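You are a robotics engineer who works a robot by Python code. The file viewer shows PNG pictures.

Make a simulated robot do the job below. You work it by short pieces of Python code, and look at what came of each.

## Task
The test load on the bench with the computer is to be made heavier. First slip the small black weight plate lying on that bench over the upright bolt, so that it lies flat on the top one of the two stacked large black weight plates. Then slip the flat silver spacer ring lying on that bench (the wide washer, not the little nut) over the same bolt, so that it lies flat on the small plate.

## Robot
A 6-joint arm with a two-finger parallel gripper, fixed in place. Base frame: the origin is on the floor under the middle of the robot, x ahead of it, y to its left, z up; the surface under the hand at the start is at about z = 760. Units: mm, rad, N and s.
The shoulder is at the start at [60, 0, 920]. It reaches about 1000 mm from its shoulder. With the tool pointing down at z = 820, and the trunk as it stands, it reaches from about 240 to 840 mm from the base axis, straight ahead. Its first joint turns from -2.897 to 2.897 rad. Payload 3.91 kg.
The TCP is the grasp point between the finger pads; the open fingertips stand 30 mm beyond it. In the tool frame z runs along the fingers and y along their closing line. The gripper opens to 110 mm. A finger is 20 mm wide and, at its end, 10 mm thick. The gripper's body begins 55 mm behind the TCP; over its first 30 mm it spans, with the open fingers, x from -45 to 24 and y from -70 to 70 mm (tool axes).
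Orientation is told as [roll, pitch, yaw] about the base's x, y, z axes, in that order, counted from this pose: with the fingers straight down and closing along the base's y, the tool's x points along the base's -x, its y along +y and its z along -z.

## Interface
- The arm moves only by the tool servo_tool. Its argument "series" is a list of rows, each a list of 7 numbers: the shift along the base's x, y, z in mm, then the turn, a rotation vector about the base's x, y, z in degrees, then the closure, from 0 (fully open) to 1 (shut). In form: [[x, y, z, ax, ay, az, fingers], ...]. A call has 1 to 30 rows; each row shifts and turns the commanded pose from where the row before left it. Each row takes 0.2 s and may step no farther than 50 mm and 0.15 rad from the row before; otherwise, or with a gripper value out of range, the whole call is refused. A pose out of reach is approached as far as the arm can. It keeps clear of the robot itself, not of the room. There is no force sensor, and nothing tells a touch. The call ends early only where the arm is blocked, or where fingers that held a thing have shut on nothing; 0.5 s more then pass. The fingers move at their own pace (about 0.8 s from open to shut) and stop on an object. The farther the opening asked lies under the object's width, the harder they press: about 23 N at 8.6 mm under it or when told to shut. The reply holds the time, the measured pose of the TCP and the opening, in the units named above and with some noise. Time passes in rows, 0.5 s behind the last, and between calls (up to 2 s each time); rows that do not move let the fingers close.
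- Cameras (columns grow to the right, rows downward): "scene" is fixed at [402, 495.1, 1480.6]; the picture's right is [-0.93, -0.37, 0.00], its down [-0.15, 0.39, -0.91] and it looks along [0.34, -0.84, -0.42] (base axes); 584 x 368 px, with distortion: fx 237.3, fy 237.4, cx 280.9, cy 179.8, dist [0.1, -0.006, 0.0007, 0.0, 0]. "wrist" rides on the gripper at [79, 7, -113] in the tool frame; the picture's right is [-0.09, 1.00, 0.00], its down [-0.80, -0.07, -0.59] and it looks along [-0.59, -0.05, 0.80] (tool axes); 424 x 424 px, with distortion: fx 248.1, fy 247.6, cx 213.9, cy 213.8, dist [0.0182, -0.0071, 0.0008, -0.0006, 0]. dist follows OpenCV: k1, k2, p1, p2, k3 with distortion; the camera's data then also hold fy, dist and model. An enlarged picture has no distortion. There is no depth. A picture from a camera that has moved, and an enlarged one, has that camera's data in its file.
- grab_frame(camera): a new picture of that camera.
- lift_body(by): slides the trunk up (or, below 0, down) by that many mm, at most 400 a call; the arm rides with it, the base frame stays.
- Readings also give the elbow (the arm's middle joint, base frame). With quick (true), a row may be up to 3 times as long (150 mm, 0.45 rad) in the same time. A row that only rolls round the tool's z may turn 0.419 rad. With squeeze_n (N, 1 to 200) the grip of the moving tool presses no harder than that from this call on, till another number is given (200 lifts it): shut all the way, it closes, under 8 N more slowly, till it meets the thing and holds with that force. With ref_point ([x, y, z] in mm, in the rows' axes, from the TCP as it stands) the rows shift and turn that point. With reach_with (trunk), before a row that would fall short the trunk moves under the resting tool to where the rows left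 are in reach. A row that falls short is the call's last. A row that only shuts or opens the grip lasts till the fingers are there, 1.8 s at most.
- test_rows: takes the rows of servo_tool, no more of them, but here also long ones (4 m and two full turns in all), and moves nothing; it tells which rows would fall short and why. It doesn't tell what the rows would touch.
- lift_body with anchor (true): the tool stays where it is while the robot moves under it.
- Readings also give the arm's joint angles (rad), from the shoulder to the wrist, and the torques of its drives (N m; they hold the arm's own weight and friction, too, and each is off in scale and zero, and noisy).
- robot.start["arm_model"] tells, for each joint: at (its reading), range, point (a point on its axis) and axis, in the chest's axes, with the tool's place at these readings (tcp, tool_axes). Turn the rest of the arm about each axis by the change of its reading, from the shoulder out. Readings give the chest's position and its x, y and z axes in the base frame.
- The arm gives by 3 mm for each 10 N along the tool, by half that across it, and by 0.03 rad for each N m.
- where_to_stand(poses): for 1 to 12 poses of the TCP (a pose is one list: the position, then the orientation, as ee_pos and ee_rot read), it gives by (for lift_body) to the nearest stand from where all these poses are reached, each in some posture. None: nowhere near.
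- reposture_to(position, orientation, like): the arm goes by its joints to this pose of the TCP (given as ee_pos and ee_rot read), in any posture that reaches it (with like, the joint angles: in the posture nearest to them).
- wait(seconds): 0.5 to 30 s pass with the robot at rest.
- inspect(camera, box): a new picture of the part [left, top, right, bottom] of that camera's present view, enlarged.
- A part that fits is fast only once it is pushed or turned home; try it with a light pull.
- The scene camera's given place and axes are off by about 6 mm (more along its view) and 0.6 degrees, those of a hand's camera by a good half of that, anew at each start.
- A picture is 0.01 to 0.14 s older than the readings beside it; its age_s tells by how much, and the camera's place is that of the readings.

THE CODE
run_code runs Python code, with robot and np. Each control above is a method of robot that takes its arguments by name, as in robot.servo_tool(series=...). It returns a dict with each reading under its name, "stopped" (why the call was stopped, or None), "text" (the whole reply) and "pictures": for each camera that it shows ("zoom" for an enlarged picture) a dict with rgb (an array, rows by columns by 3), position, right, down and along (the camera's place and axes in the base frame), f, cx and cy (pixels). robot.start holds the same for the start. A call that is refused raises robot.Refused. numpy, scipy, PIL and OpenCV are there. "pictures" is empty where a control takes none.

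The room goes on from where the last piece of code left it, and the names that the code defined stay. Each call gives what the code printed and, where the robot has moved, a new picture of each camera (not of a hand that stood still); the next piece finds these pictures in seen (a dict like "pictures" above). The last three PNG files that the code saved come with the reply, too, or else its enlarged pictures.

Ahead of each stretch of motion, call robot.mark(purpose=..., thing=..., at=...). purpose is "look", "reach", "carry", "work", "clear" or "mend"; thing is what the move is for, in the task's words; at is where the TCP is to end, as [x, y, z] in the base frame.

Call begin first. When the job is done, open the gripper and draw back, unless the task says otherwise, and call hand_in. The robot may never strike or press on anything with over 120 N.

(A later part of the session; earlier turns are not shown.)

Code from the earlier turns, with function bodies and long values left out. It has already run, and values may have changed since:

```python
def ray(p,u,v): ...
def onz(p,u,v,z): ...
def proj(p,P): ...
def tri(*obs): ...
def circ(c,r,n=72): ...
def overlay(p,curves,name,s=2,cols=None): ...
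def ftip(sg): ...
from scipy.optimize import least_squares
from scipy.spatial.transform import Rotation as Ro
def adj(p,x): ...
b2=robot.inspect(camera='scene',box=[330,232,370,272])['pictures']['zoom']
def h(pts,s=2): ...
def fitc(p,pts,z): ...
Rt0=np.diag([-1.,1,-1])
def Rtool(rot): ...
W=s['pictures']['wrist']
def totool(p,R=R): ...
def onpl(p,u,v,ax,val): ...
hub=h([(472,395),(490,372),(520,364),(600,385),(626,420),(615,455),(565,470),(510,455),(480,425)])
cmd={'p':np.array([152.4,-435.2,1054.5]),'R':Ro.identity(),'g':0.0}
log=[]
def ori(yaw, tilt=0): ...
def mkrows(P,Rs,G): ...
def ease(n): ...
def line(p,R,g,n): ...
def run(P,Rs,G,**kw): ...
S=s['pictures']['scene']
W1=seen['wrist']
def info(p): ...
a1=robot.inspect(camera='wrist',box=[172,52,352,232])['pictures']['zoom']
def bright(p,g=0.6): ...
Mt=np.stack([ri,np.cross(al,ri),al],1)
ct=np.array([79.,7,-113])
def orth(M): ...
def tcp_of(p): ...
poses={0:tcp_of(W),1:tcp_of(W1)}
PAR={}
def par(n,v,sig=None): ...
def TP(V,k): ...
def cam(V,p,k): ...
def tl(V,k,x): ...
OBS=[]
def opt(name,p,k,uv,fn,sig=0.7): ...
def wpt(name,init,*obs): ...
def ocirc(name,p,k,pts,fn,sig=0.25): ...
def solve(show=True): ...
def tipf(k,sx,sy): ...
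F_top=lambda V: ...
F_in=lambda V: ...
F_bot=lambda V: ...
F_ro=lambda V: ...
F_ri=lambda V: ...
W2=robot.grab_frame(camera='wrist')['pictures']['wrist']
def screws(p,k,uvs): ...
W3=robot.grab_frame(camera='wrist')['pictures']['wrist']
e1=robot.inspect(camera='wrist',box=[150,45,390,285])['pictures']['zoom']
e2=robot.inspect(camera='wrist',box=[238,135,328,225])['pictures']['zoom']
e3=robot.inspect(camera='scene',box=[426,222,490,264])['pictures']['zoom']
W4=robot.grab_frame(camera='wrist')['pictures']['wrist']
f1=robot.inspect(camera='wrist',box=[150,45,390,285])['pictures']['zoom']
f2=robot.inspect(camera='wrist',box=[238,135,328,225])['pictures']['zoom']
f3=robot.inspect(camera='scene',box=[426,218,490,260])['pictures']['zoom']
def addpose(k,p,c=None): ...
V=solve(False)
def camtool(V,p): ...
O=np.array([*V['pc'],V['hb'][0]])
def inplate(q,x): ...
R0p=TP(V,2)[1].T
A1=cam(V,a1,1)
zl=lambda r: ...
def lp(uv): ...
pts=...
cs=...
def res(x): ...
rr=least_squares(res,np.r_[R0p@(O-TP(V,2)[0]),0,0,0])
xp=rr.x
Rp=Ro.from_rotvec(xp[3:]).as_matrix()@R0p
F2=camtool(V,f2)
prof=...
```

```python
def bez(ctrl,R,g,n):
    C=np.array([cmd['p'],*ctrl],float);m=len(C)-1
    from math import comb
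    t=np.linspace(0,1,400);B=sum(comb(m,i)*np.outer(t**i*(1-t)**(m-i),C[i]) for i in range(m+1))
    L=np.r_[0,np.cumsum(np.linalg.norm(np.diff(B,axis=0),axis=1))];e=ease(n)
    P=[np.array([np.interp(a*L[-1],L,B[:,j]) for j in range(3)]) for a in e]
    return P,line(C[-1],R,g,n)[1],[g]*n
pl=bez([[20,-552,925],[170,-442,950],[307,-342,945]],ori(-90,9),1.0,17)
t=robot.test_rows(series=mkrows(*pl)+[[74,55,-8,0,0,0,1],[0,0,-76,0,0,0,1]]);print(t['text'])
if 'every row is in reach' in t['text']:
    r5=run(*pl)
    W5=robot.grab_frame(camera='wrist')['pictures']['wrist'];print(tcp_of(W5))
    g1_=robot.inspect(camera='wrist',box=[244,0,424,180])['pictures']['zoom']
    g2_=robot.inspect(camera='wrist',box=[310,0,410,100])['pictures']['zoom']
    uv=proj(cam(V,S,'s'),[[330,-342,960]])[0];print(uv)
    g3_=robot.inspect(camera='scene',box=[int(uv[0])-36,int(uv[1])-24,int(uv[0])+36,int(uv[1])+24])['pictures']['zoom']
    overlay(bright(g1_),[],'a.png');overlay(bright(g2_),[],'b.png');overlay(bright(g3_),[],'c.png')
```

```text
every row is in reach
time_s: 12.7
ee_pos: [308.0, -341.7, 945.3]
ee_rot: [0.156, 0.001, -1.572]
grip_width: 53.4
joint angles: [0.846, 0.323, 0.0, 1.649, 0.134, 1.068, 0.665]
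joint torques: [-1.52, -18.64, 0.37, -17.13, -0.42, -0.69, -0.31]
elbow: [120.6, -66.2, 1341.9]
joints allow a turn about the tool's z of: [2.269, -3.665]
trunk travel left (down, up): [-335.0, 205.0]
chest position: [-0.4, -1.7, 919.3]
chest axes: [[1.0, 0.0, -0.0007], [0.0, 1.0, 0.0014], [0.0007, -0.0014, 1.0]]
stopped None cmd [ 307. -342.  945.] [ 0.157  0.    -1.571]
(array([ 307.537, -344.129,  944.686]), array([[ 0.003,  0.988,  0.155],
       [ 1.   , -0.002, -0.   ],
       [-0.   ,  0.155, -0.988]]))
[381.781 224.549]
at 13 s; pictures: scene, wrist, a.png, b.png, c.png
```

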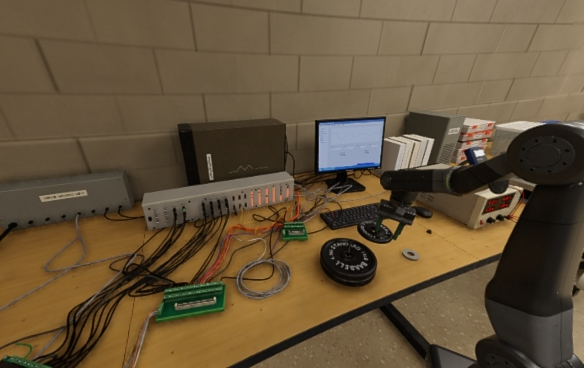

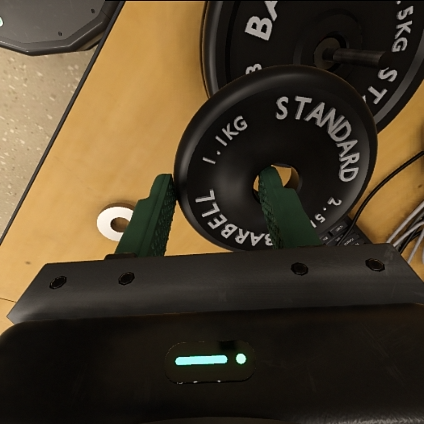

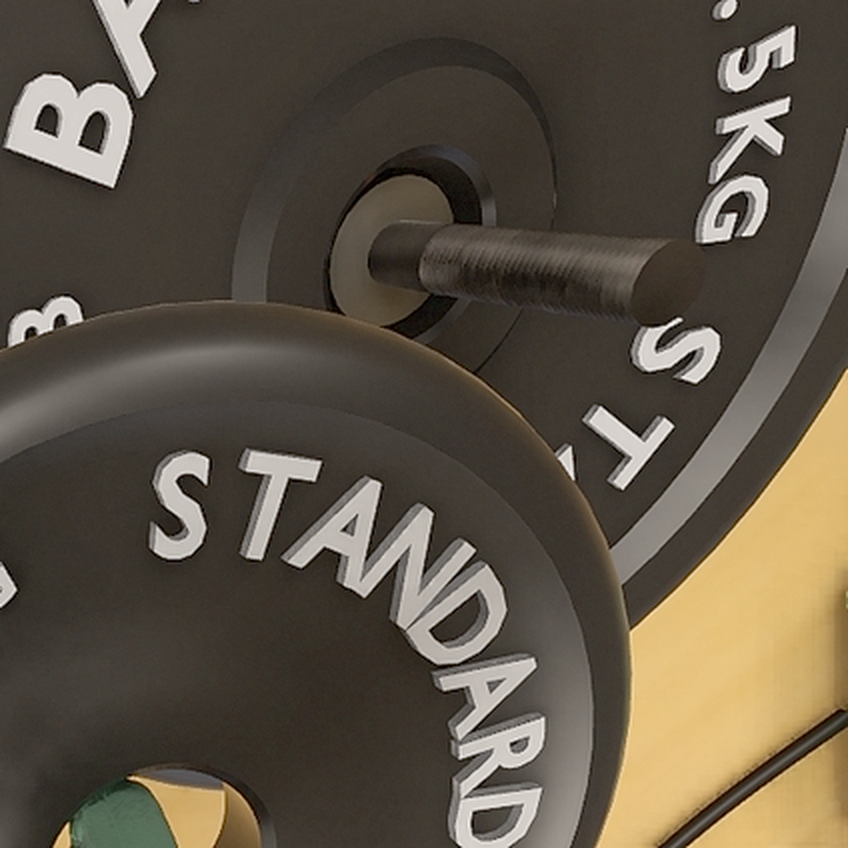

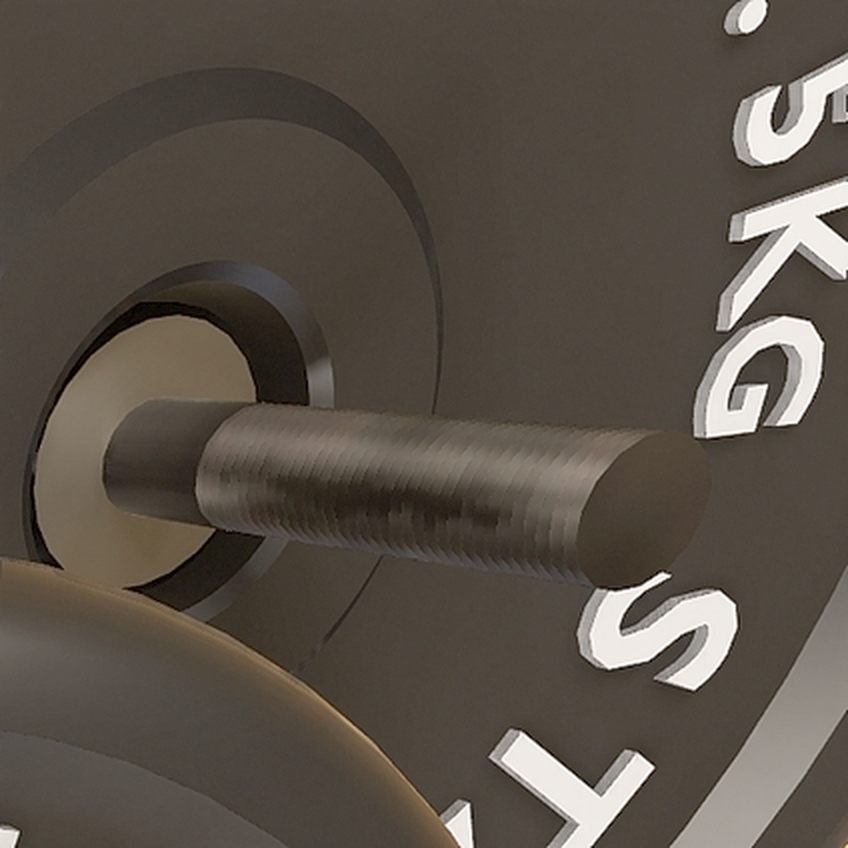

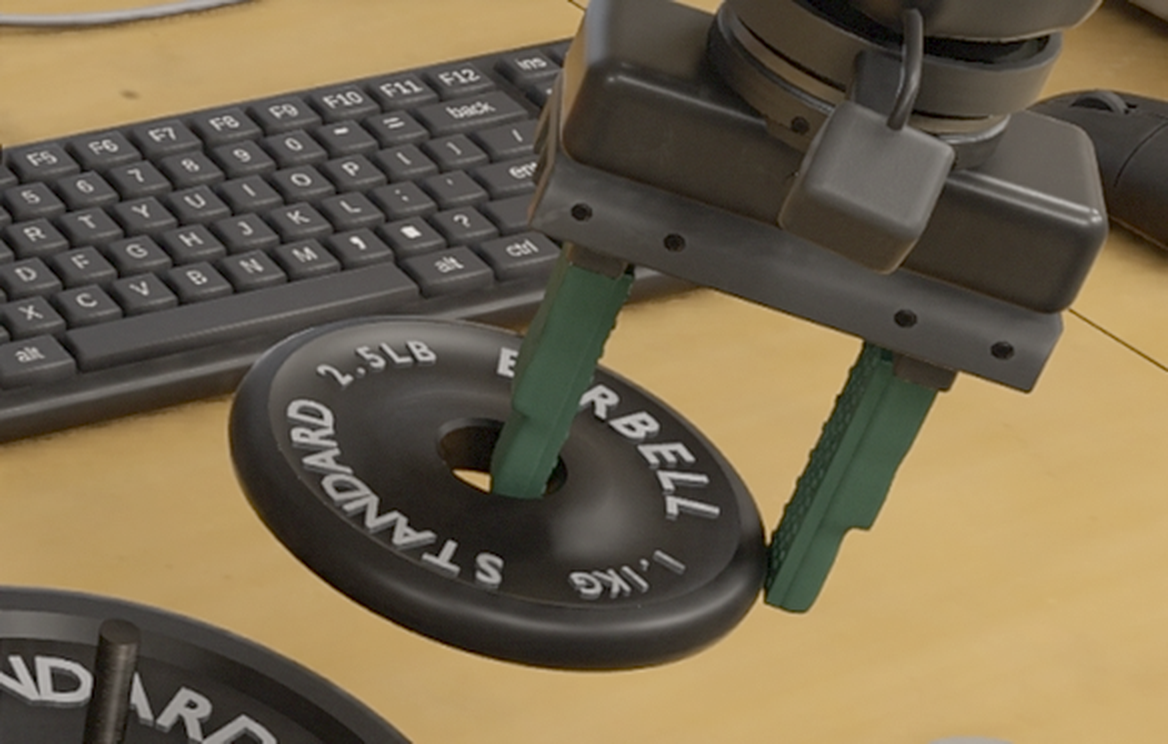

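```python
addpose(5,W5,log[4][0])
screws(g3_,5,[(582,212),(674,242),(906,318),(1002,350)])
wpt('bolt',[429,-287,895],(g2_,5,(644,511)),(g3_,'s',(119,631)),(b2,'s',(587,166)))
wpt('bdot',[480,-270,827],(g2_,5,(751,16)),(b2,'s',(267,457)))
wpt('bB1',[370,-265,827],(g1_,5,(5,148)),(b2,'s',(899,590)))
wpt('bB2',[385,-270,827],(g1_,5,(114,189)),(b2,'s',(808,545)))
wpt('bT',[470,-325,827],(g1_,5,(592,409)),(b2,'s',(346,275)))
par('hc',[429,-287]);par('hubt',[830.5,26]);par('hubb',[825.5,30]);par('hubh',15.9)
H_t=lambda V:([*V['hc'],V['hubt'][0]],V['hubt'][1]);H_b=lambda V:([*V['hc'],V['hubb'][0]],V['hubb'][1]);H_h=lambda V:([*V['hc'],V['hubt'][0]],V['hubh'][0])
ocirc('Ht5',g2_,5,h([(5,272),(70,193),(160,135),(250,118),(340,143),(410,220)]),H_t);ocirc('Ht5b',g1_,5,h([(267,285),(275,215)]),H_t)
ocirc('Hb5',g2_,5,h([(5,174),(70,117),(150,79),(235,67),(320,87),(400,165)]),H_b);ocirc('Hb5b',g1_,5,h([(232,285),(245,205)]),H_b)
ocirc('Hh5',g2_,5,h([(22,500),(45,400),(100,322),(170,272),(230,260),(290,283),(325,335),(334,395),(235,595)]),H_h)
ocirc('HhS',b2,'s',hub,H_h,.5);ocirc('HtS',b2,'s',h([(418,398),(437,360),(450,462),(510,494),(580,506),(650,487),(677,440)]),H_t,.5);ocirc('HbS',b2,'s',h([(398,415),(420,365),(440,490),(500,523),(590,540),(660,522),(693,465)]),H_b,.5)
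par('br',5.)
ocirc('btop',g2_,5,h([(578,535),(590,485),(625,445),(665,432),(700,448),(711,485),(697,537),(660,578),(622,590),(590,575)]),lambda V:(V['bolt'],V['br'][0]),.15)
g4_=robot.inspect(camera='wrist',box=[82,185,154,257])['pictures']['zoom']
g5_=robot.inspect(camera='wrist',box=[238,135,328,225])['pictures']['zoom']
g6_=robot.inspect(camera='wrist',box=[195,0,315,120])['pictures']['zoom']
V=solve()
print(TP(V,5))
overlay(bright(cam(V,g4_,5),1),[circ(V['rc'],V['rr'][0]),circ(V['rc'],V['rr'][1])],'a.png');overlay(bright(g5_),[],'b.png')
bb=[circ([*V['bolt'][:2],z],5) for z in (826,840,V['bolt'][2])]
overlay(bright(cam(V,g2_,5)),bb,'c.png')
```

```text
wc [-1.46  -0.411 -0.112  0.002  0.001 -0.004] +- [0.131 0.485 0.731 0.002 0.001 0.001]
sc [ 2.78  -2.52   4.352  0.003  0.    -0.006] +- [2.335 2.528 3.781 0.002 0.002 0.001]
fs [0.001 0.   ] +- [0.002 0.002]
e0 [-0.008  0.027 -0.824 -0.001 -0.001  0.   ] +- [0.545 0.638 0.674 0.002 0.002 0.002]
e1 [-0.088  0.378  0.341  0.001 -0.     0.001] +- [0.463 0.526 0.49  0.002 0.002 0.002]
scr [ 22.944  46.065  25.283 -64.714] +- [0.416 0.156 0.093 0.656]
tip [ 9.524  0.87  29.521] +- [0.097 0.198 0.494]
w0 [109.992] +- [0.098]
w1 [65.459] +- [0.274]
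dot [  84.65  -581.185  774.233] +- [0.499 0.681 1.006]
B1 [  51.778 -609.355  775.379] +- [0.513 0.832 1.082]
B2 [  52.136 -597.95   775.077] +- [0.503 0.785 1.062]
T [  57.092 -518.508  777.243] +- [0.499 0.597 1.035]
nut [  98.884 -681.058  772.547] +- [0.635 1.188 1.447]
one [   8.643 -537.611  775.09 ] +- [0.499 0.641 1.078]
b1a [ 371.363 -330.794  826.199] +- [0.876 0.968 1.075]
b1b [ 381.818 -322.638  826.49 ] +- [0.901 0.995 1.091]
b0 [ 369.959 -316.511  826.715] +- [0.874 0.99  1.081]
bL [ 373.102 -306.057  826.445] +- [0.883 1.012 1.091]
pc [  49.251 -558.009] +- [0.47  0.636]
ht [776.621  15.747] +- [1.01  0.072]
hi [775.243  14.226] +- [1.015 0.066]
hb [761.044] +- [1.061]
rc [ 192.285 -466.615  771.785] +- [0.542 0.633 0.938]
rr [30.064 13.388] +- [0.158 0.162]
rb [761.331] +- [0.994]
e2 [ 0.02  -0.127 -0.642  0.002  0.    -0.   ] +- [0.474 0.534 0.532 0.002 0.002 0.002]
e4 [ 0.345  0.059 -0.284  0.001 -0.002 -0.001] +- [0.528 0.727 0.568 0.003 0.002 0.002]
e5 [ 0.264  0.203  0.685 -0.    -0.001  0.001] +- [0.666 0.814 0.689 0.002 0.002 0.002]
bolt [ 428.23  -288.54   893.952] +- [1.006 0.955 1.188]
bdot [ 480.654 -258.815  825.394] +- [1.211 1.054 1.446]
bB1 [ 356.29  -267.091  826.496] +- [0.824 0.96  1.375]
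bB2 [ 374.68  -274.162  825.907] +- [0.874 0.98  1.398]
bT [ 474.529 -319.108  826.229] +- [1.222 1.176 1.593]
hc [ 428.106 -288.427] +- [1.004 1.018]
hubt [829.31   26.132] +- [1.377 0.163]
hubb [823.807  30.056] +- [1.408 0.175]
hubh [15.681] +- [0.114]
br [5.085] +- [0.067]
[('scr', 0.3), ('scrS', 0.0), ('scr', 0.1), ('scrS', 0.2), ('scr', 0.4), ('scrS', 0.1), ('scr', 0.3), ('scrS', 0.2), ('tip', 0.2), ('tip', 0.8), ('tip', 0.3), ('tip', 0.9), ('tip', 0.4), ('tip', 0.9), ('tip', 0.4), ('tip', 0.6), ('tip', 0.2), ('tip', 1.0), ('tip', 0.7), ('tip', 0.7), ('tip', 0.2), ('dot', 0.2), ('dot', 0.4), ('dot', 0.4), ('B1', 1.0), ('B1', 0.2), ('B1', 0.9), ('B2', 0.7), ('B2', 0.2), ('B2', 0.8), ('T', 3.5), ('T', 1.5), ('T', 1.2), ('nut', 0.4), ('nut', 0.4), ('one', 0.7), ('one', 0.2), ('b1a', 0.4), ('b1a', 0.3), ('b1b', 0.1), ('b1b', 0.1), ('b0', 0.6), ('b0', 0.5), ('bL', 0.6), ('bL', 0.5), ('ht0', 0.9), ('hi0', 0.8), ('hb0', 0.9), ('ht1', 0.7), ('hi1', 0.7), ('hb1', 0.9), ('ro0', 1.1), ('ri0', 0.2), ('roS', 2.9), ('riS', 0.2), ('rbS', 0.3), ('scrS2', 0.5), ('scrS2', 0.4), ('scrS2', 0.2), ('scrS2', 0.6), ('dot', 0.6), ('one', 0.5), ('B1', 0.6), ('B2', 0.7), ('ht2', 0.6), ('hi2', 1.5), ('hb2', 0.4), ('cmd0', 0.8), ('cmd1', 0.5), ('cmd2', 1.2), ('cmd4', 0.9), ('scrS4', 0.3), ('scrS4', 0.3), ('scrS4', 0.1), ('scrS4', 0.1), ('cmd5', 1.3), ('scrS5', 0.3), ('scrS5', 0.4), ('scrS5', 0.4), ('scrS5', 0.4), ('bolt', 0.4), ('bolt', 1.0), ('bolt', 0.7), ('bdot', 0.3), ('bdot', 0.7), ('bB1', 0.8), ('bB1', 0.8), ('bB2', 1.2), ('bB2', 1.0), ('bT', 2.1), ('bT', 3.3), ('Ht5', 1.0), ('Ht5b', 3.1), ('Hb5', 0.7), ('Hb5b', 1.2), ('Hh5', 1.2), ('HhS', 1.2), ('HtS', 2.3), ('HbS', 0.9), ('btop', 2.1)]
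(array([ 307.801, -343.926,  945.371]), array([[ 0.001,  0.988,  0.156],
       [ 1.   , -0.001, -0.001],
       [-0.   ,  0.156, -0.988]]))
at 13 s; pictures: a.png, b.png, c.png
```

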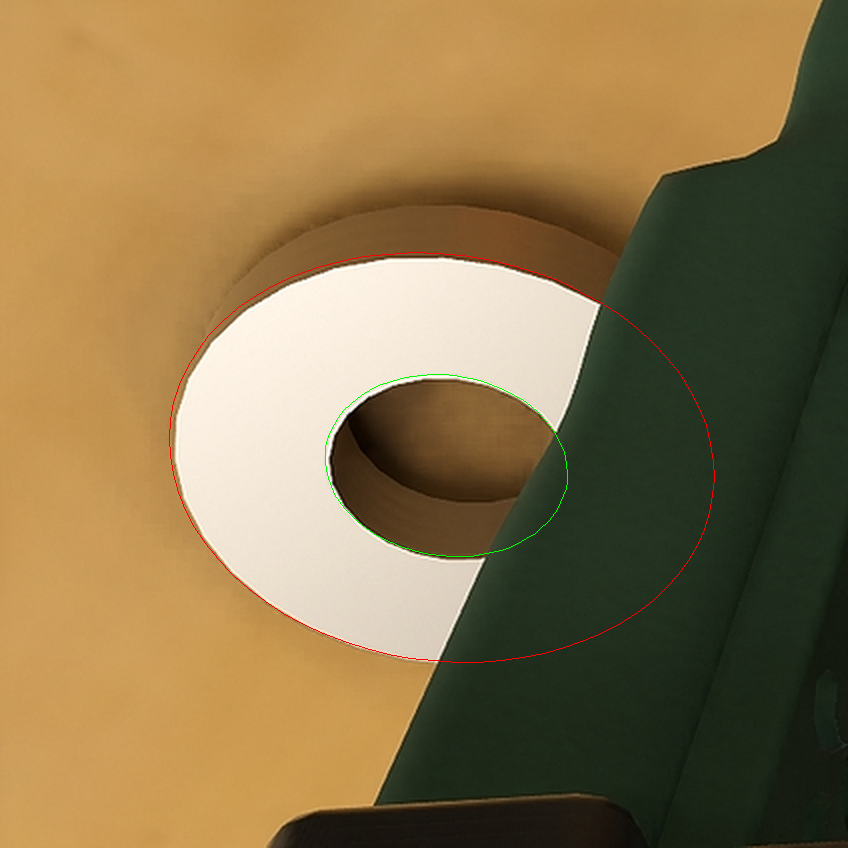

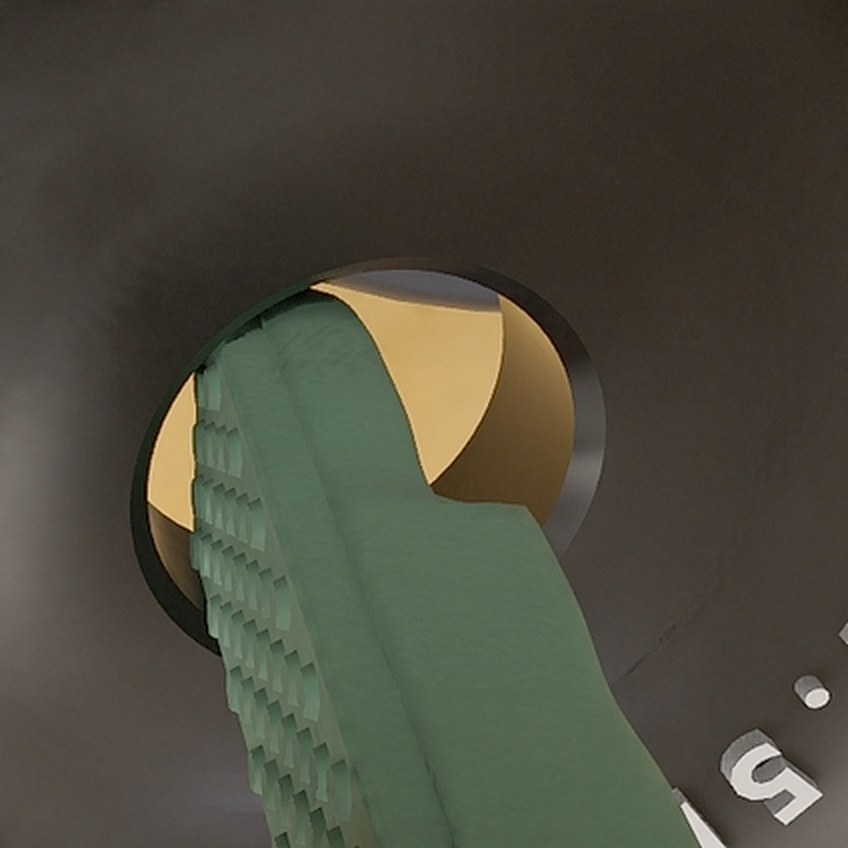

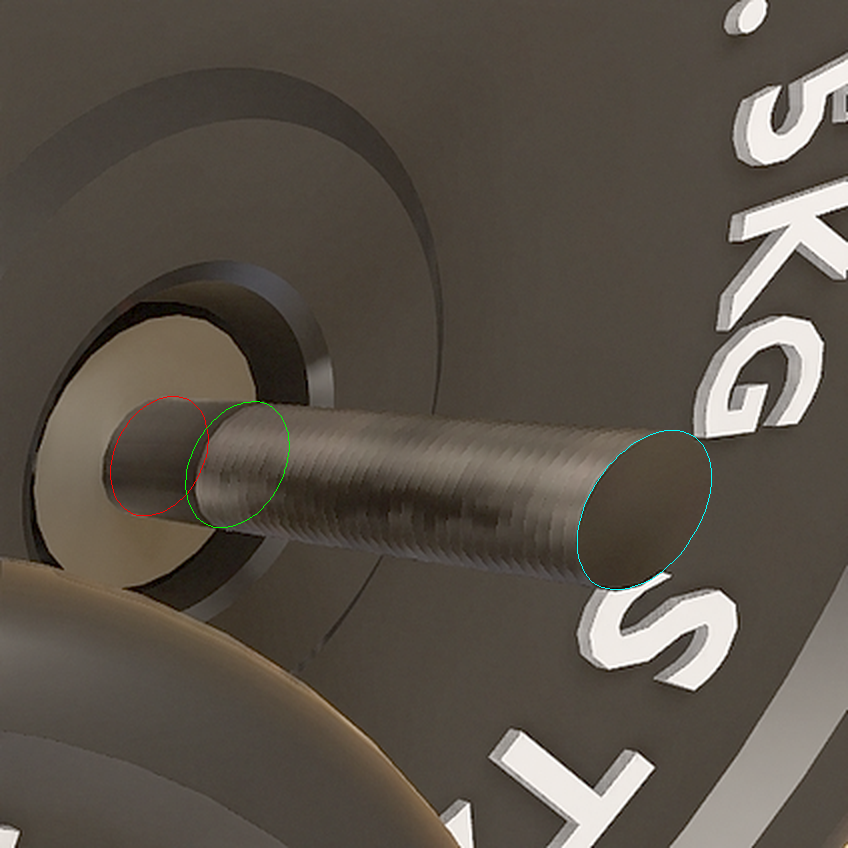

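```python
ocirc('ro5',g4_,5,h([(175,450),(210,345),(330,269),(440,257),(550,282),(230,571),(330,638),(430,661)]),F_ro,.3);ocirc('ri5',g4_,5,h([(329,460),(368,396),(440,378),(515,396),(370,530),(450,560)]),F_ri,.3)
ocirc('rb5',g4_,5,h([(290,247),(380,210),(450,204),(540,218),(600,245)]),lambda V:([*V['rc'][:2],V['rb'][0]],V['rr'][0]),.3)
V=solve(False);print(V['bolt'],V['hubt'],V['rc'],V['rr'],V['rb'],TP(V,5)[0])
d=V['bolt']+[-48.2,0.1,35]-TP(V,5)[0];print(d)
tgt=cmd['p']+d
r6=run(*bez([[tgt[0]-8,tgt[1]-6,945],tgt],ori(-90,9),1.0,8))
W6=robot.grab_frame(camera='wrist')['pictures']['wrist'];print(tcp_of(W6))
def zs(P,hw=32,hh=21):
    uv=proj(cam(V,S,'s'),[P])[0];return robot.inspect(camera='scene',box=[int(uv[0])-hw,int(uv[1])-hh,int(uv[0])+hw,int(uv[1])+hh])['pictures']['zoom']
def zw(b): return robot.inspect(camera='wrist',box=b)['pictures']['zoom']
i1=zw([130,0,370,240]);i2=zw([238,135,328,225]);i3=zs([400,-288,935],36,24)
overlay(bright(i1),[],'a.png');overlay(bright(i2),[],'b.png');overlay(bright(i3),[],'c.png')
```

```text
[ 428.163 -288.464  893.992] [829.355  26.131] [ 192.289 -466.747  771.793] [30.008 13.418] [761.02] [ 307.692 -343.688  945.48 ]
[ 72.271  55.324 -16.489]
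time_s: 14.9
ee_pos: [379.1, -286.2, 930.0]
ee_rot: [0.156, 0.001, -1.571]
grip_width: 53.4
joint angles: [0.621, 0.349, 0.0, 1.672, 0.11, 0.995, 0.895]
joint torques: [-1.4, -19.18, 0.32, -17.25, -0.57, -0.91, -0.3]
elbow: [142.1, -56.4, 1344.7]
joints allow a turn about the tool's z of: [2.094, -3.84]
trunk travel left (down, up): [-335.0, 205.0]
chest position: [-0.1, -1.5, 919.3]
chest axes: [[1.0, 0.0, -0.001], [0.0, 1.0, 0.0012], [0.001, -0.0012, 1.0]]
stopped None cmd [ 379.271 -286.676  928.511] [ 0.157  0.    -1.571]
(array([ 378.189, -286.817,  929.021]), array([[ 0.001,  0.988,  0.155],
       [ 1.   , -0.001,  0.001],
       [ 0.001,  0.155, -0.988]]))
at 15 s; pictures: scene, wrist, a.png, b.png, c.png
```

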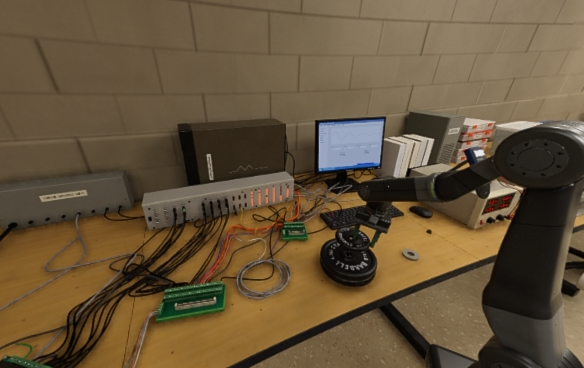

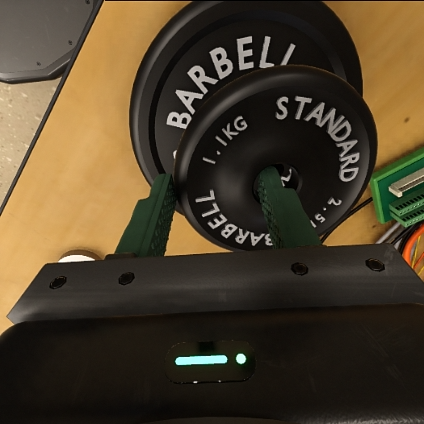

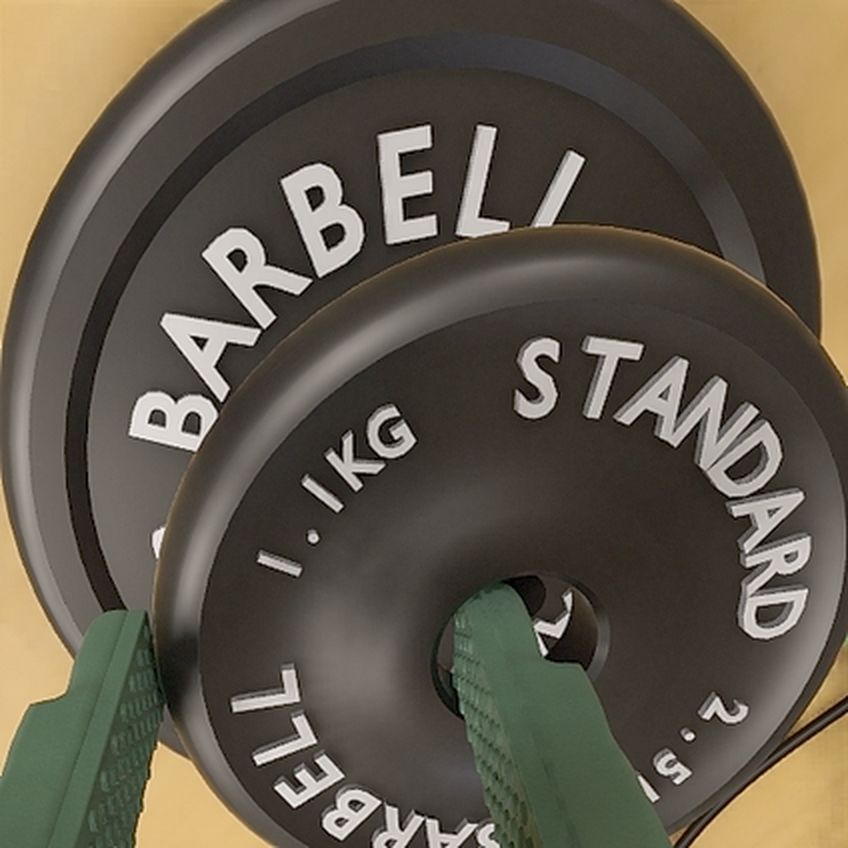

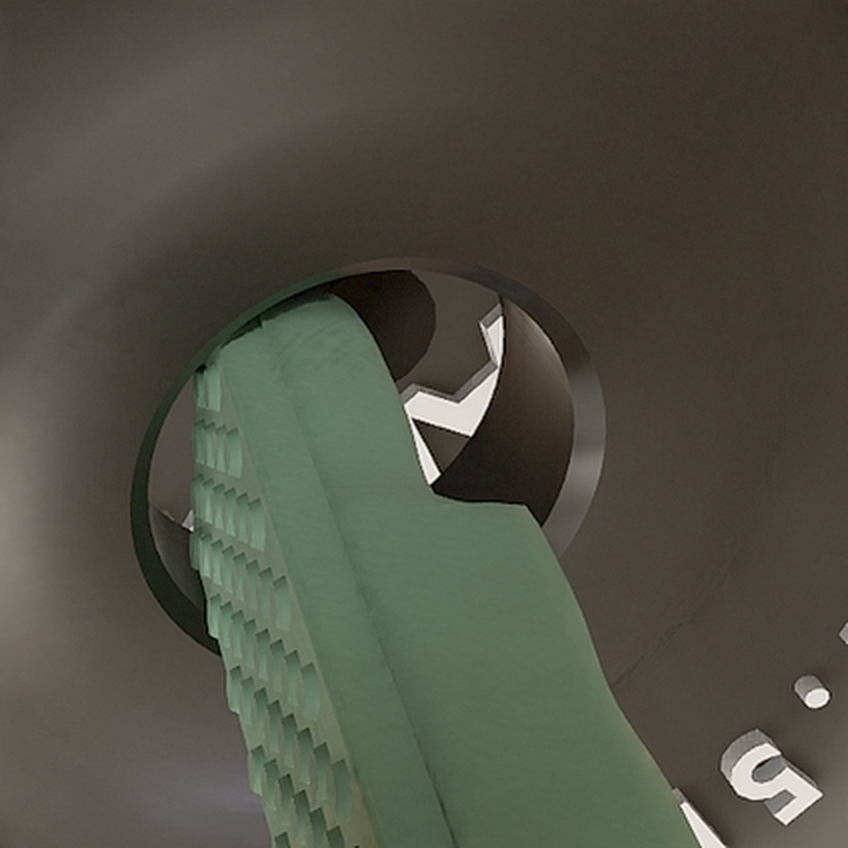

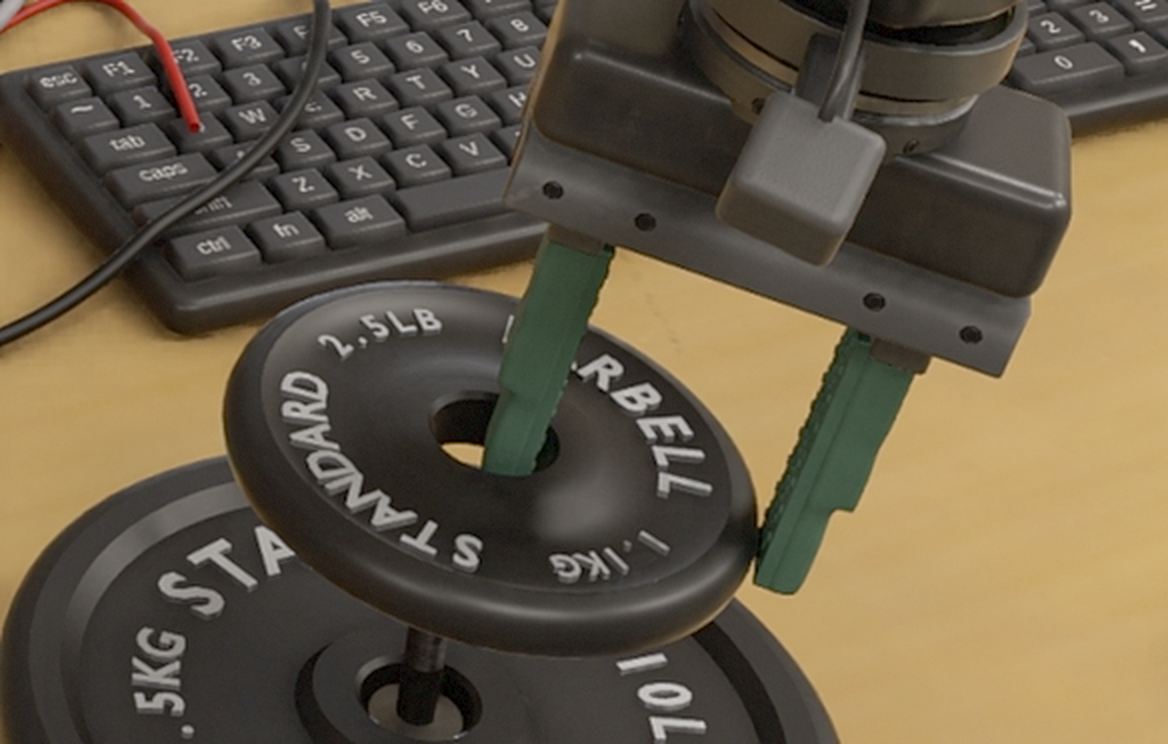

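```python
addpose(6,W6,log[5][0])
screws(i3,6,[(553,190),(645,222),(874,301),(970,334)])
wpt('bB1',None,(i1,6,(130,434)));wpt('bB2',None,(i1,6,(198,450)))
ocirc('btop6',i2,6,h([(412,272),(428,288),(436,318),(428,348),(410,371),(398,381)]),lambda V:(V['bolt'],V['br'][0]),.15)
wpt('bE1',[425,-212,826],(i1,6,(381,134)),(b2,'s',(545,688)))
wpt('bE2',[425,-235,826],(i1,6,(389,243)),(b2,'s',(551,617)))
wpt('bL2',[470,-225,826],(i1,6,(578,154)),(b2,'s',(329,602)))
V=solve(False);print([(n,round(float(np.abs(o(V)).max()),1)) for n,o in OBS[-14:]])
print(V['bolt'],V['hubt'],V['hubb'],TP(V,6),V['bolt']-TP(V,6)[0])
bb=[circ([*V['bolt'][:2],z],5) for z in (826,840,894,900,914,932,960)]
overlay(bright(cam(V,i2,6)),bb,'a.png')
i4=zs([425,-288,905],24,20)
overlay(bright(cam(V,i4,'s')),bb,'b.png')
```

```text
[('cmd6', 0.7), ('scrS6', 0.2), ('scrS6', 0.2), ('scrS6', 0.1), ('scrS6', 0.2), ('bB1', 1.3), ('bB2', 7.5), ('btop6', 0.4), ('bE1', 0.4), ('bE1', 0.3), ('bE2', 0.0), ('bE2', 0.0), ('bL2', 0.3), ('bL2', 0.2)]
[ 427.525 -287.972  894.164] [829.477  26.107] [823.986  30.031] (array([ 379.508, -287.752,  929.246]), array([[-0.002,  0.988,  0.156],
       [ 1.   ,  0.002, -0.001],
       [-0.002,  0.156, -0.988]])) [ 48.017  -0.22  -35.083]
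at 15 s; pictures: a.png, b.png
```

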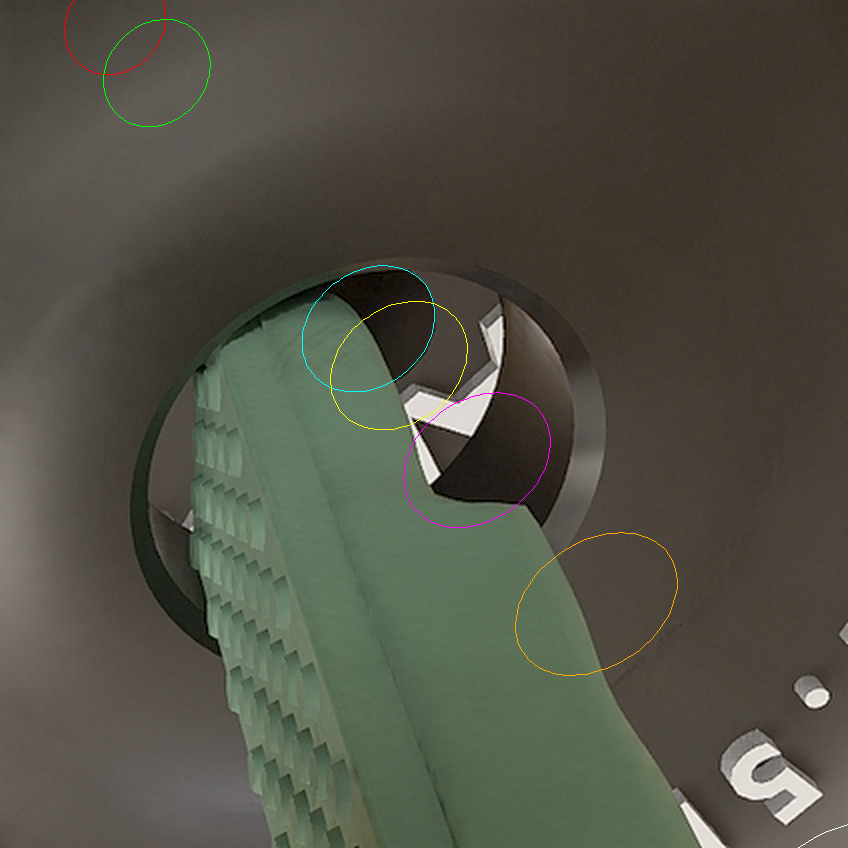

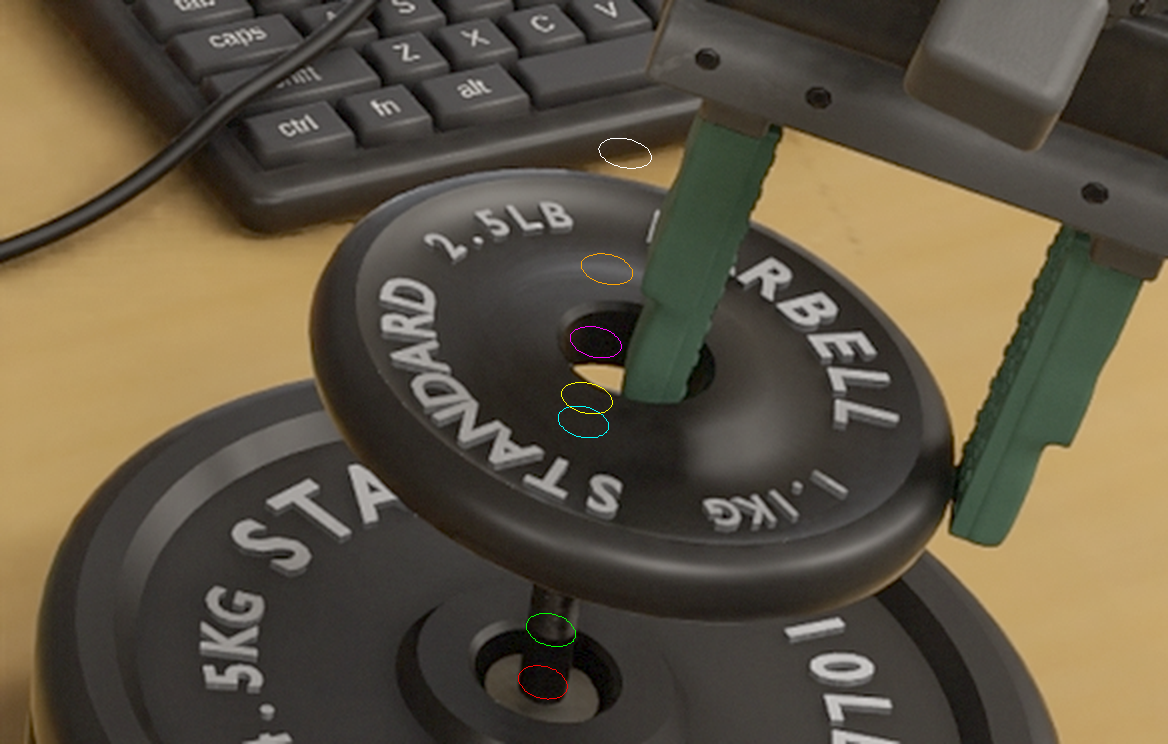

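```python
bad=[i for i,(n,o) in enumerate(OBS) if n in('T','bT') or (n=='bB2' and np.abs(o(V)).max()>5)]
OBS[:]=[o for i,o in enumerate(OBS) if i not in bad];PAR.pop('T');PAR.pop('bT')
V=solve(False);rel=V['bolt']-TP(V,6)[0];print(V['bolt'],V['hc'],rel,[(n,o(V)) for n,o in OBS if n=='bolt'])
dx=float(np.clip(rel[0]-48.4,-0.6,0.3))
r7=run(*line(cmd['p']+[dx,0,-31],cmd['R'],1.0,7))
W7=robot.grab_frame(camera='wrist')['pictures']['wrist'];print(tcp_of(W7))
j1=zw([110,0,370,260]);j2=zw([238,135,328,225]);j3=zs([400,-288,900],32,22)
overlay(bright(j1),[],'a.png');overlay(bright(j2),[],'b.png');overlay(bright(j3),[],'c.png')
```

```text
[ 427.545 -287.978  893.866] [ 427.465 -287.854] [ 48.165  -0.499 -35.453] [('bolt', array([-0.009,  0.41 ])), ('bolt', array([1.352, 0.756])), ('bolt', array([-0.258, -0.281]))]
time_s: 16.5
ee_pos: [377.8, -286.3, 899.1]
ee_rot: [0.156, 0.001, -1.571]
grip_width: 53.4
joint angles: [0.625, 0.394, 0.0, 1.716, 0.119, 0.906, 0.878]
joint torques: [-0.86, -19.2, 0.39, -16.01, -0.5, -0.62, -0.31]
elbow: [155.9, -68.9, 1337.5]
joints allow a turn about the tool's z of: [2.094, -3.84]
trunk travel left (down, up): [-335.0, 205.0]
chest position: [0.0, -1.5, 919.3]
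chest axes: [[1.0, 0.0, -0.0011], [0.0, 1.0, 0.0012], [0.0011, -0.0012, 1.0]]
stopped None cmd [ 379.036 -286.676  897.511] [ 0.157  0.    -1.571]
(array([ 378.115, -286.84 ,  899.399]), array([[ 0.   ,  0.987,  0.158],
       [ 1.   , -0.   ,  0.001],
       [ 0.001,  0.158, -0.987]]))
at 17 s; pictures: scene, wrist, a.png, b.png, c.png
```

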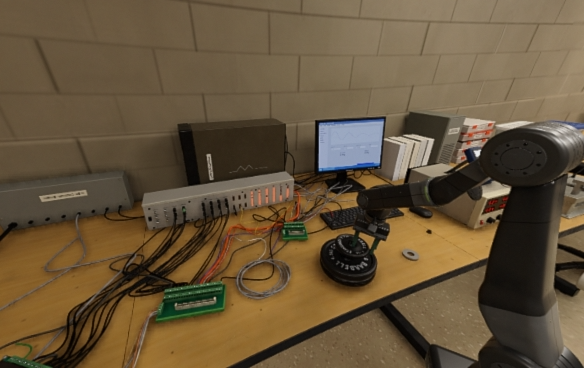

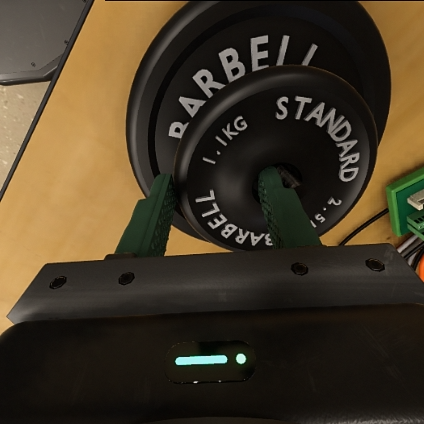

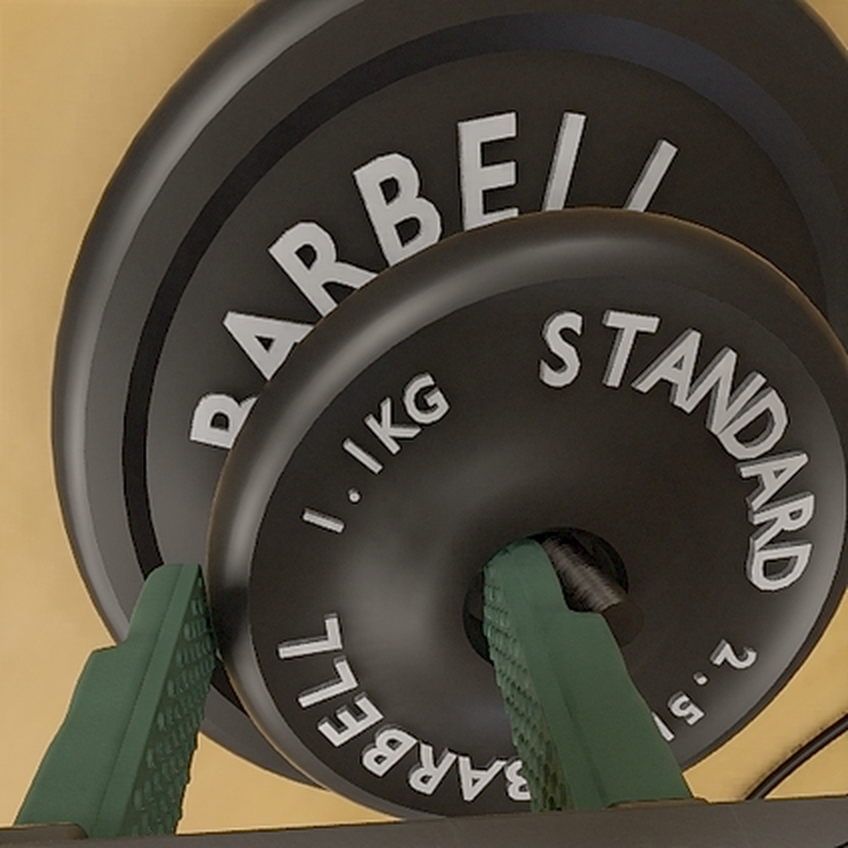

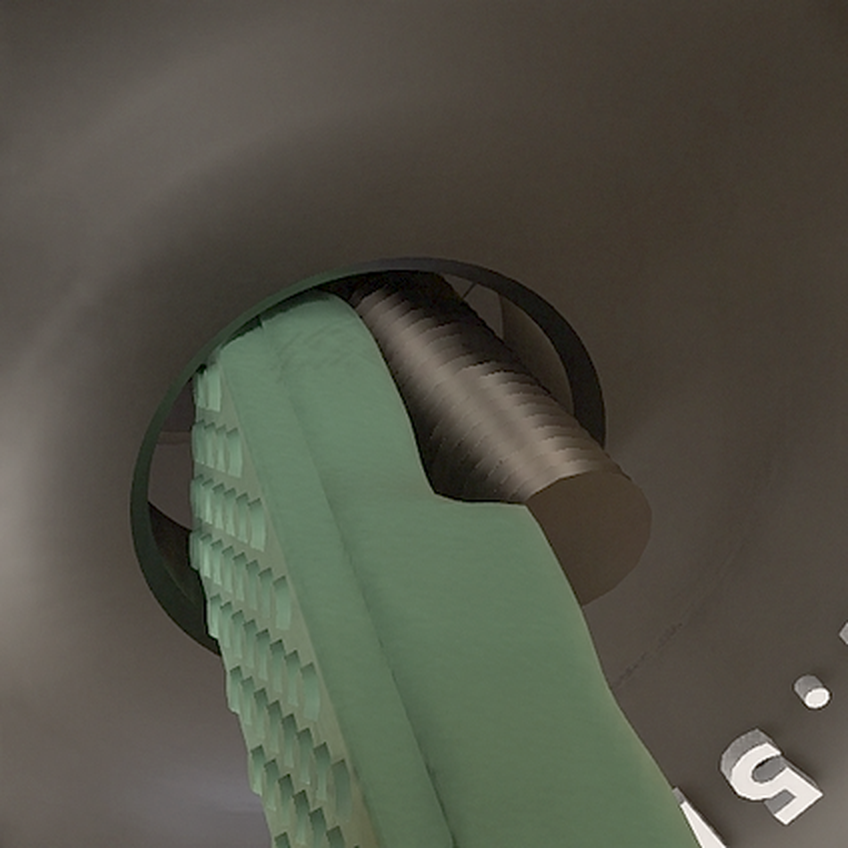

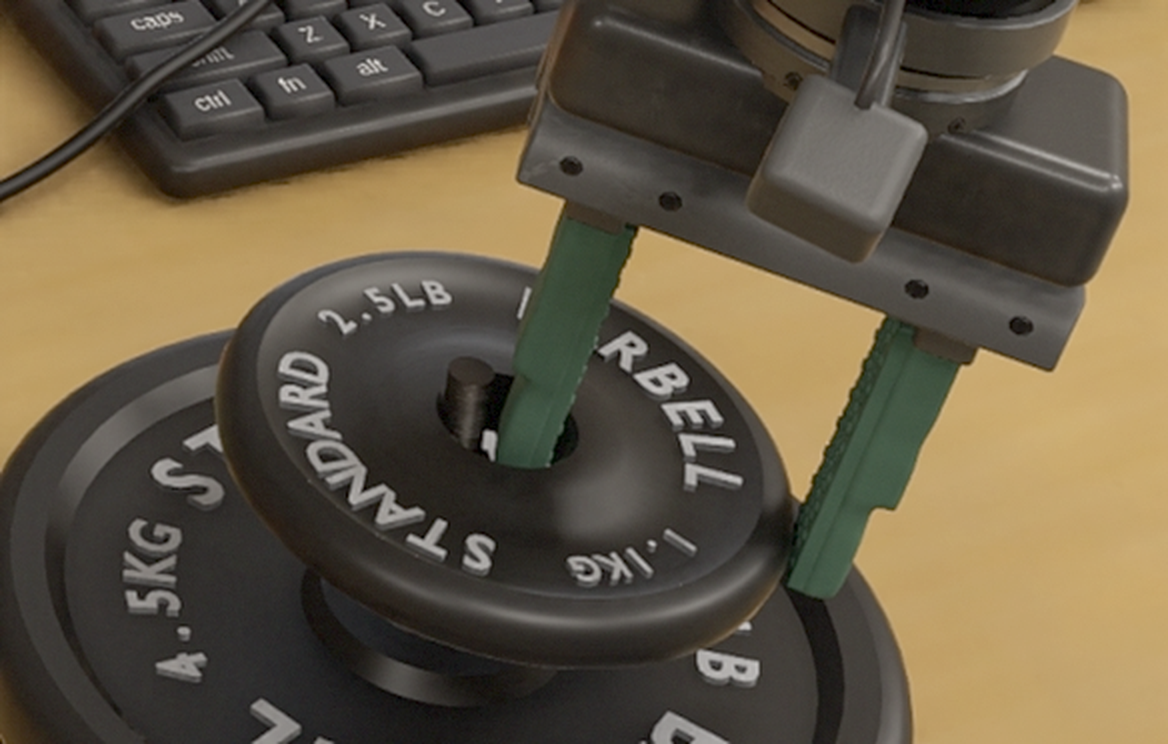

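```python
addpose(7,W7,log[6][0])
screws(j3,7,[(572,166),(670,201),(917,288),(1021,325)])
wpt('bB1',None,(j1,7,(190,439)));wpt('bE1',None,(j1,7,(459,123)));wpt('bL2',None,(j1,7,(670,144)))
ocirc('btop7',j2,7,h([(530,498),(560,479),(595,472),(628,479),(646,498),(651,525),(640,562),(615,590),(588,603)]),lambda V:(V['bolt'],V['br'][0]),.15)
wpt('bolt',None,(j3,'s',(471,371)))
V=solve(False);print([(n,round(float(np.abs(o(V)).max()),1)) for n,o in OBS[-10:]])
print(V['bolt'],V['hubt'],V['hubb'],V['bB1'],TP(V,7),V['bolt']-TP(V,7)[0])
rr=least_squares(res,xp);xp=rr.x;Rp=Ro.from_rotvec(xp[3:]).as_matrix()@R0p;print(xp,np.abs(rr.fun).max(),V['hb'],V['ht'])
for tilt in (5.2,6,7,9):
    R=ori(-90,tilt).as_matrix()@Rt0
    print(tilt,[R@(xp[:3]+Rp@np.array(a)) for a in ([14.25,0,14.2],[0,0,0],[-19,0,0])],[R@np.array(a) for a in ([0,41.7,3],[0,41.7,-35],[0,-36,30])])
```

```text
[('cmd7', 0.6), ('scrS7', 0.4), ('scrS7', 0.3), ('scrS7', 0.3), ('scrS7', 0.3), ('bB1', 0.9), ('bE1', 1.0), ('bL2', 0.4), ('btop7', 0.8), ('bolt', 1.0)]
[ 427.809 -287.723  894.07 ] [829.415  26.153] [823.939  30.089] [ 355.996 -266.116  826.526] (array([ 378.078, -287.386,  898.13 ]), array([[-0.   ,  0.988,  0.157],
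       [ 1.   ,  0.   , -0.   ],
       [-0.   ,  0.157, -0.988]])) [49.731 -0.336 -4.06 ]
[-0.141 36.207 36.228  0.007 -0.003  0.015] 2.295739689939832 [761.486] [777.024  15.716]
5.2 [array([ 53.587,  -0.336, -18.594]), array([ 39.341,  -0.141, -32.797]), array([ 20.344,   0.141, -32.801])] [array([41.8  ,  0.   ,  0.792]), array([38.356,  0.   , 38.635]), array([-33.133,  -0.   , -33.139])]
6 [array([ 53.842,  -0.336, -17.844]), array([ 39.796,  -0.141, -32.245]), array([ 20.8  ,   0.141, -32.514])] [array([41.785,  0.   ,  1.375]), array([37.813,  0.   , 39.167]), array([-32.667,  -0.   , -33.599])]
7 [array([ 54.145,  -0.336, -16.902]), array([ 40.352,  -0.141, -31.545]), array([ 21.364,   0.141, -32.146])] [array([41.755,  0.   ,  2.104]), array([37.124,  0.   , 39.821]), array([-32.076,  -0.   , -34.164])]
9 [array([ 54.702,  -0.336, -15.002]), array([ 41.429,  -0.141, -30.118]), array([ 22.473,   0.141, -31.381])] [array([41.656,  0.   ,  3.56 ]), array([35.711,  0.   , 41.092]), array([-30.864,  -0.   , -35.262])]
at 17 s; pictures: none, as the robot has not moved
```

```python
n=9;e=ease(n);p0=cmd['p'].copy()
P=[p0+[1.6*min(1,a*1.5),0,-36.6*a] for a in e]
Rs=[ori(-90,9-3.0*np.clip((a-0.3)/0.7,0,1)) for a in e]
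r8=run(P,Rs,[1.0]*n)
W8=robot.grab_frame(camera='wrist')['pictures']['wrist'];print(tcp_of(W8))
k1=zw([110,0,370,260]);k2=zw([238,135,348,245]);k3=zs([400,-288,868],32,22)
overlay(bright(k1),[],'a.png');overlay(bright(k2),[],'b.png');overlay(bright(k3),[],'c.png')
```

```text
time_s: 18.5
ee_pos: [379.6, -284.1, 865.3]
ee_rot: [0.1, 0.003, -1.573]
grip_width: 53.4
joint angles: [0.602, 0.468, 0.0, 1.733, 0.077, 0.857, 0.923]
joint torques: [-1.34, -15.13, 0.49, -10.05, -0.35, -0.59, -0.29]
elbow: [186.9, -86.0, 1324.2]
joints allow a turn about the tool's z of: [2.094, -3.84]
trunk travel left (down, up): [-335.0, 205.0]
chest position: [1.8, -0.4, 919.9]
chest axes: [[1.0, 0.0001, -0.0007], [-0.0001, 1.0, 0.0008], [0.0007, -0.0008, 1.0]]
stopped None cmd [ 380.636 -286.676  860.911] [ 0.105  0.    -1.571]
(array([ 379.749, -285.988,  865.525]), array([[ 0.003,  0.995,  0.101],
       [ 1.   , -0.003, -0.001],
       [-0.001,  0.101, -0.995]]))
at 19 s; pictures: scene, wrist, a.png, b.png, c.png
```

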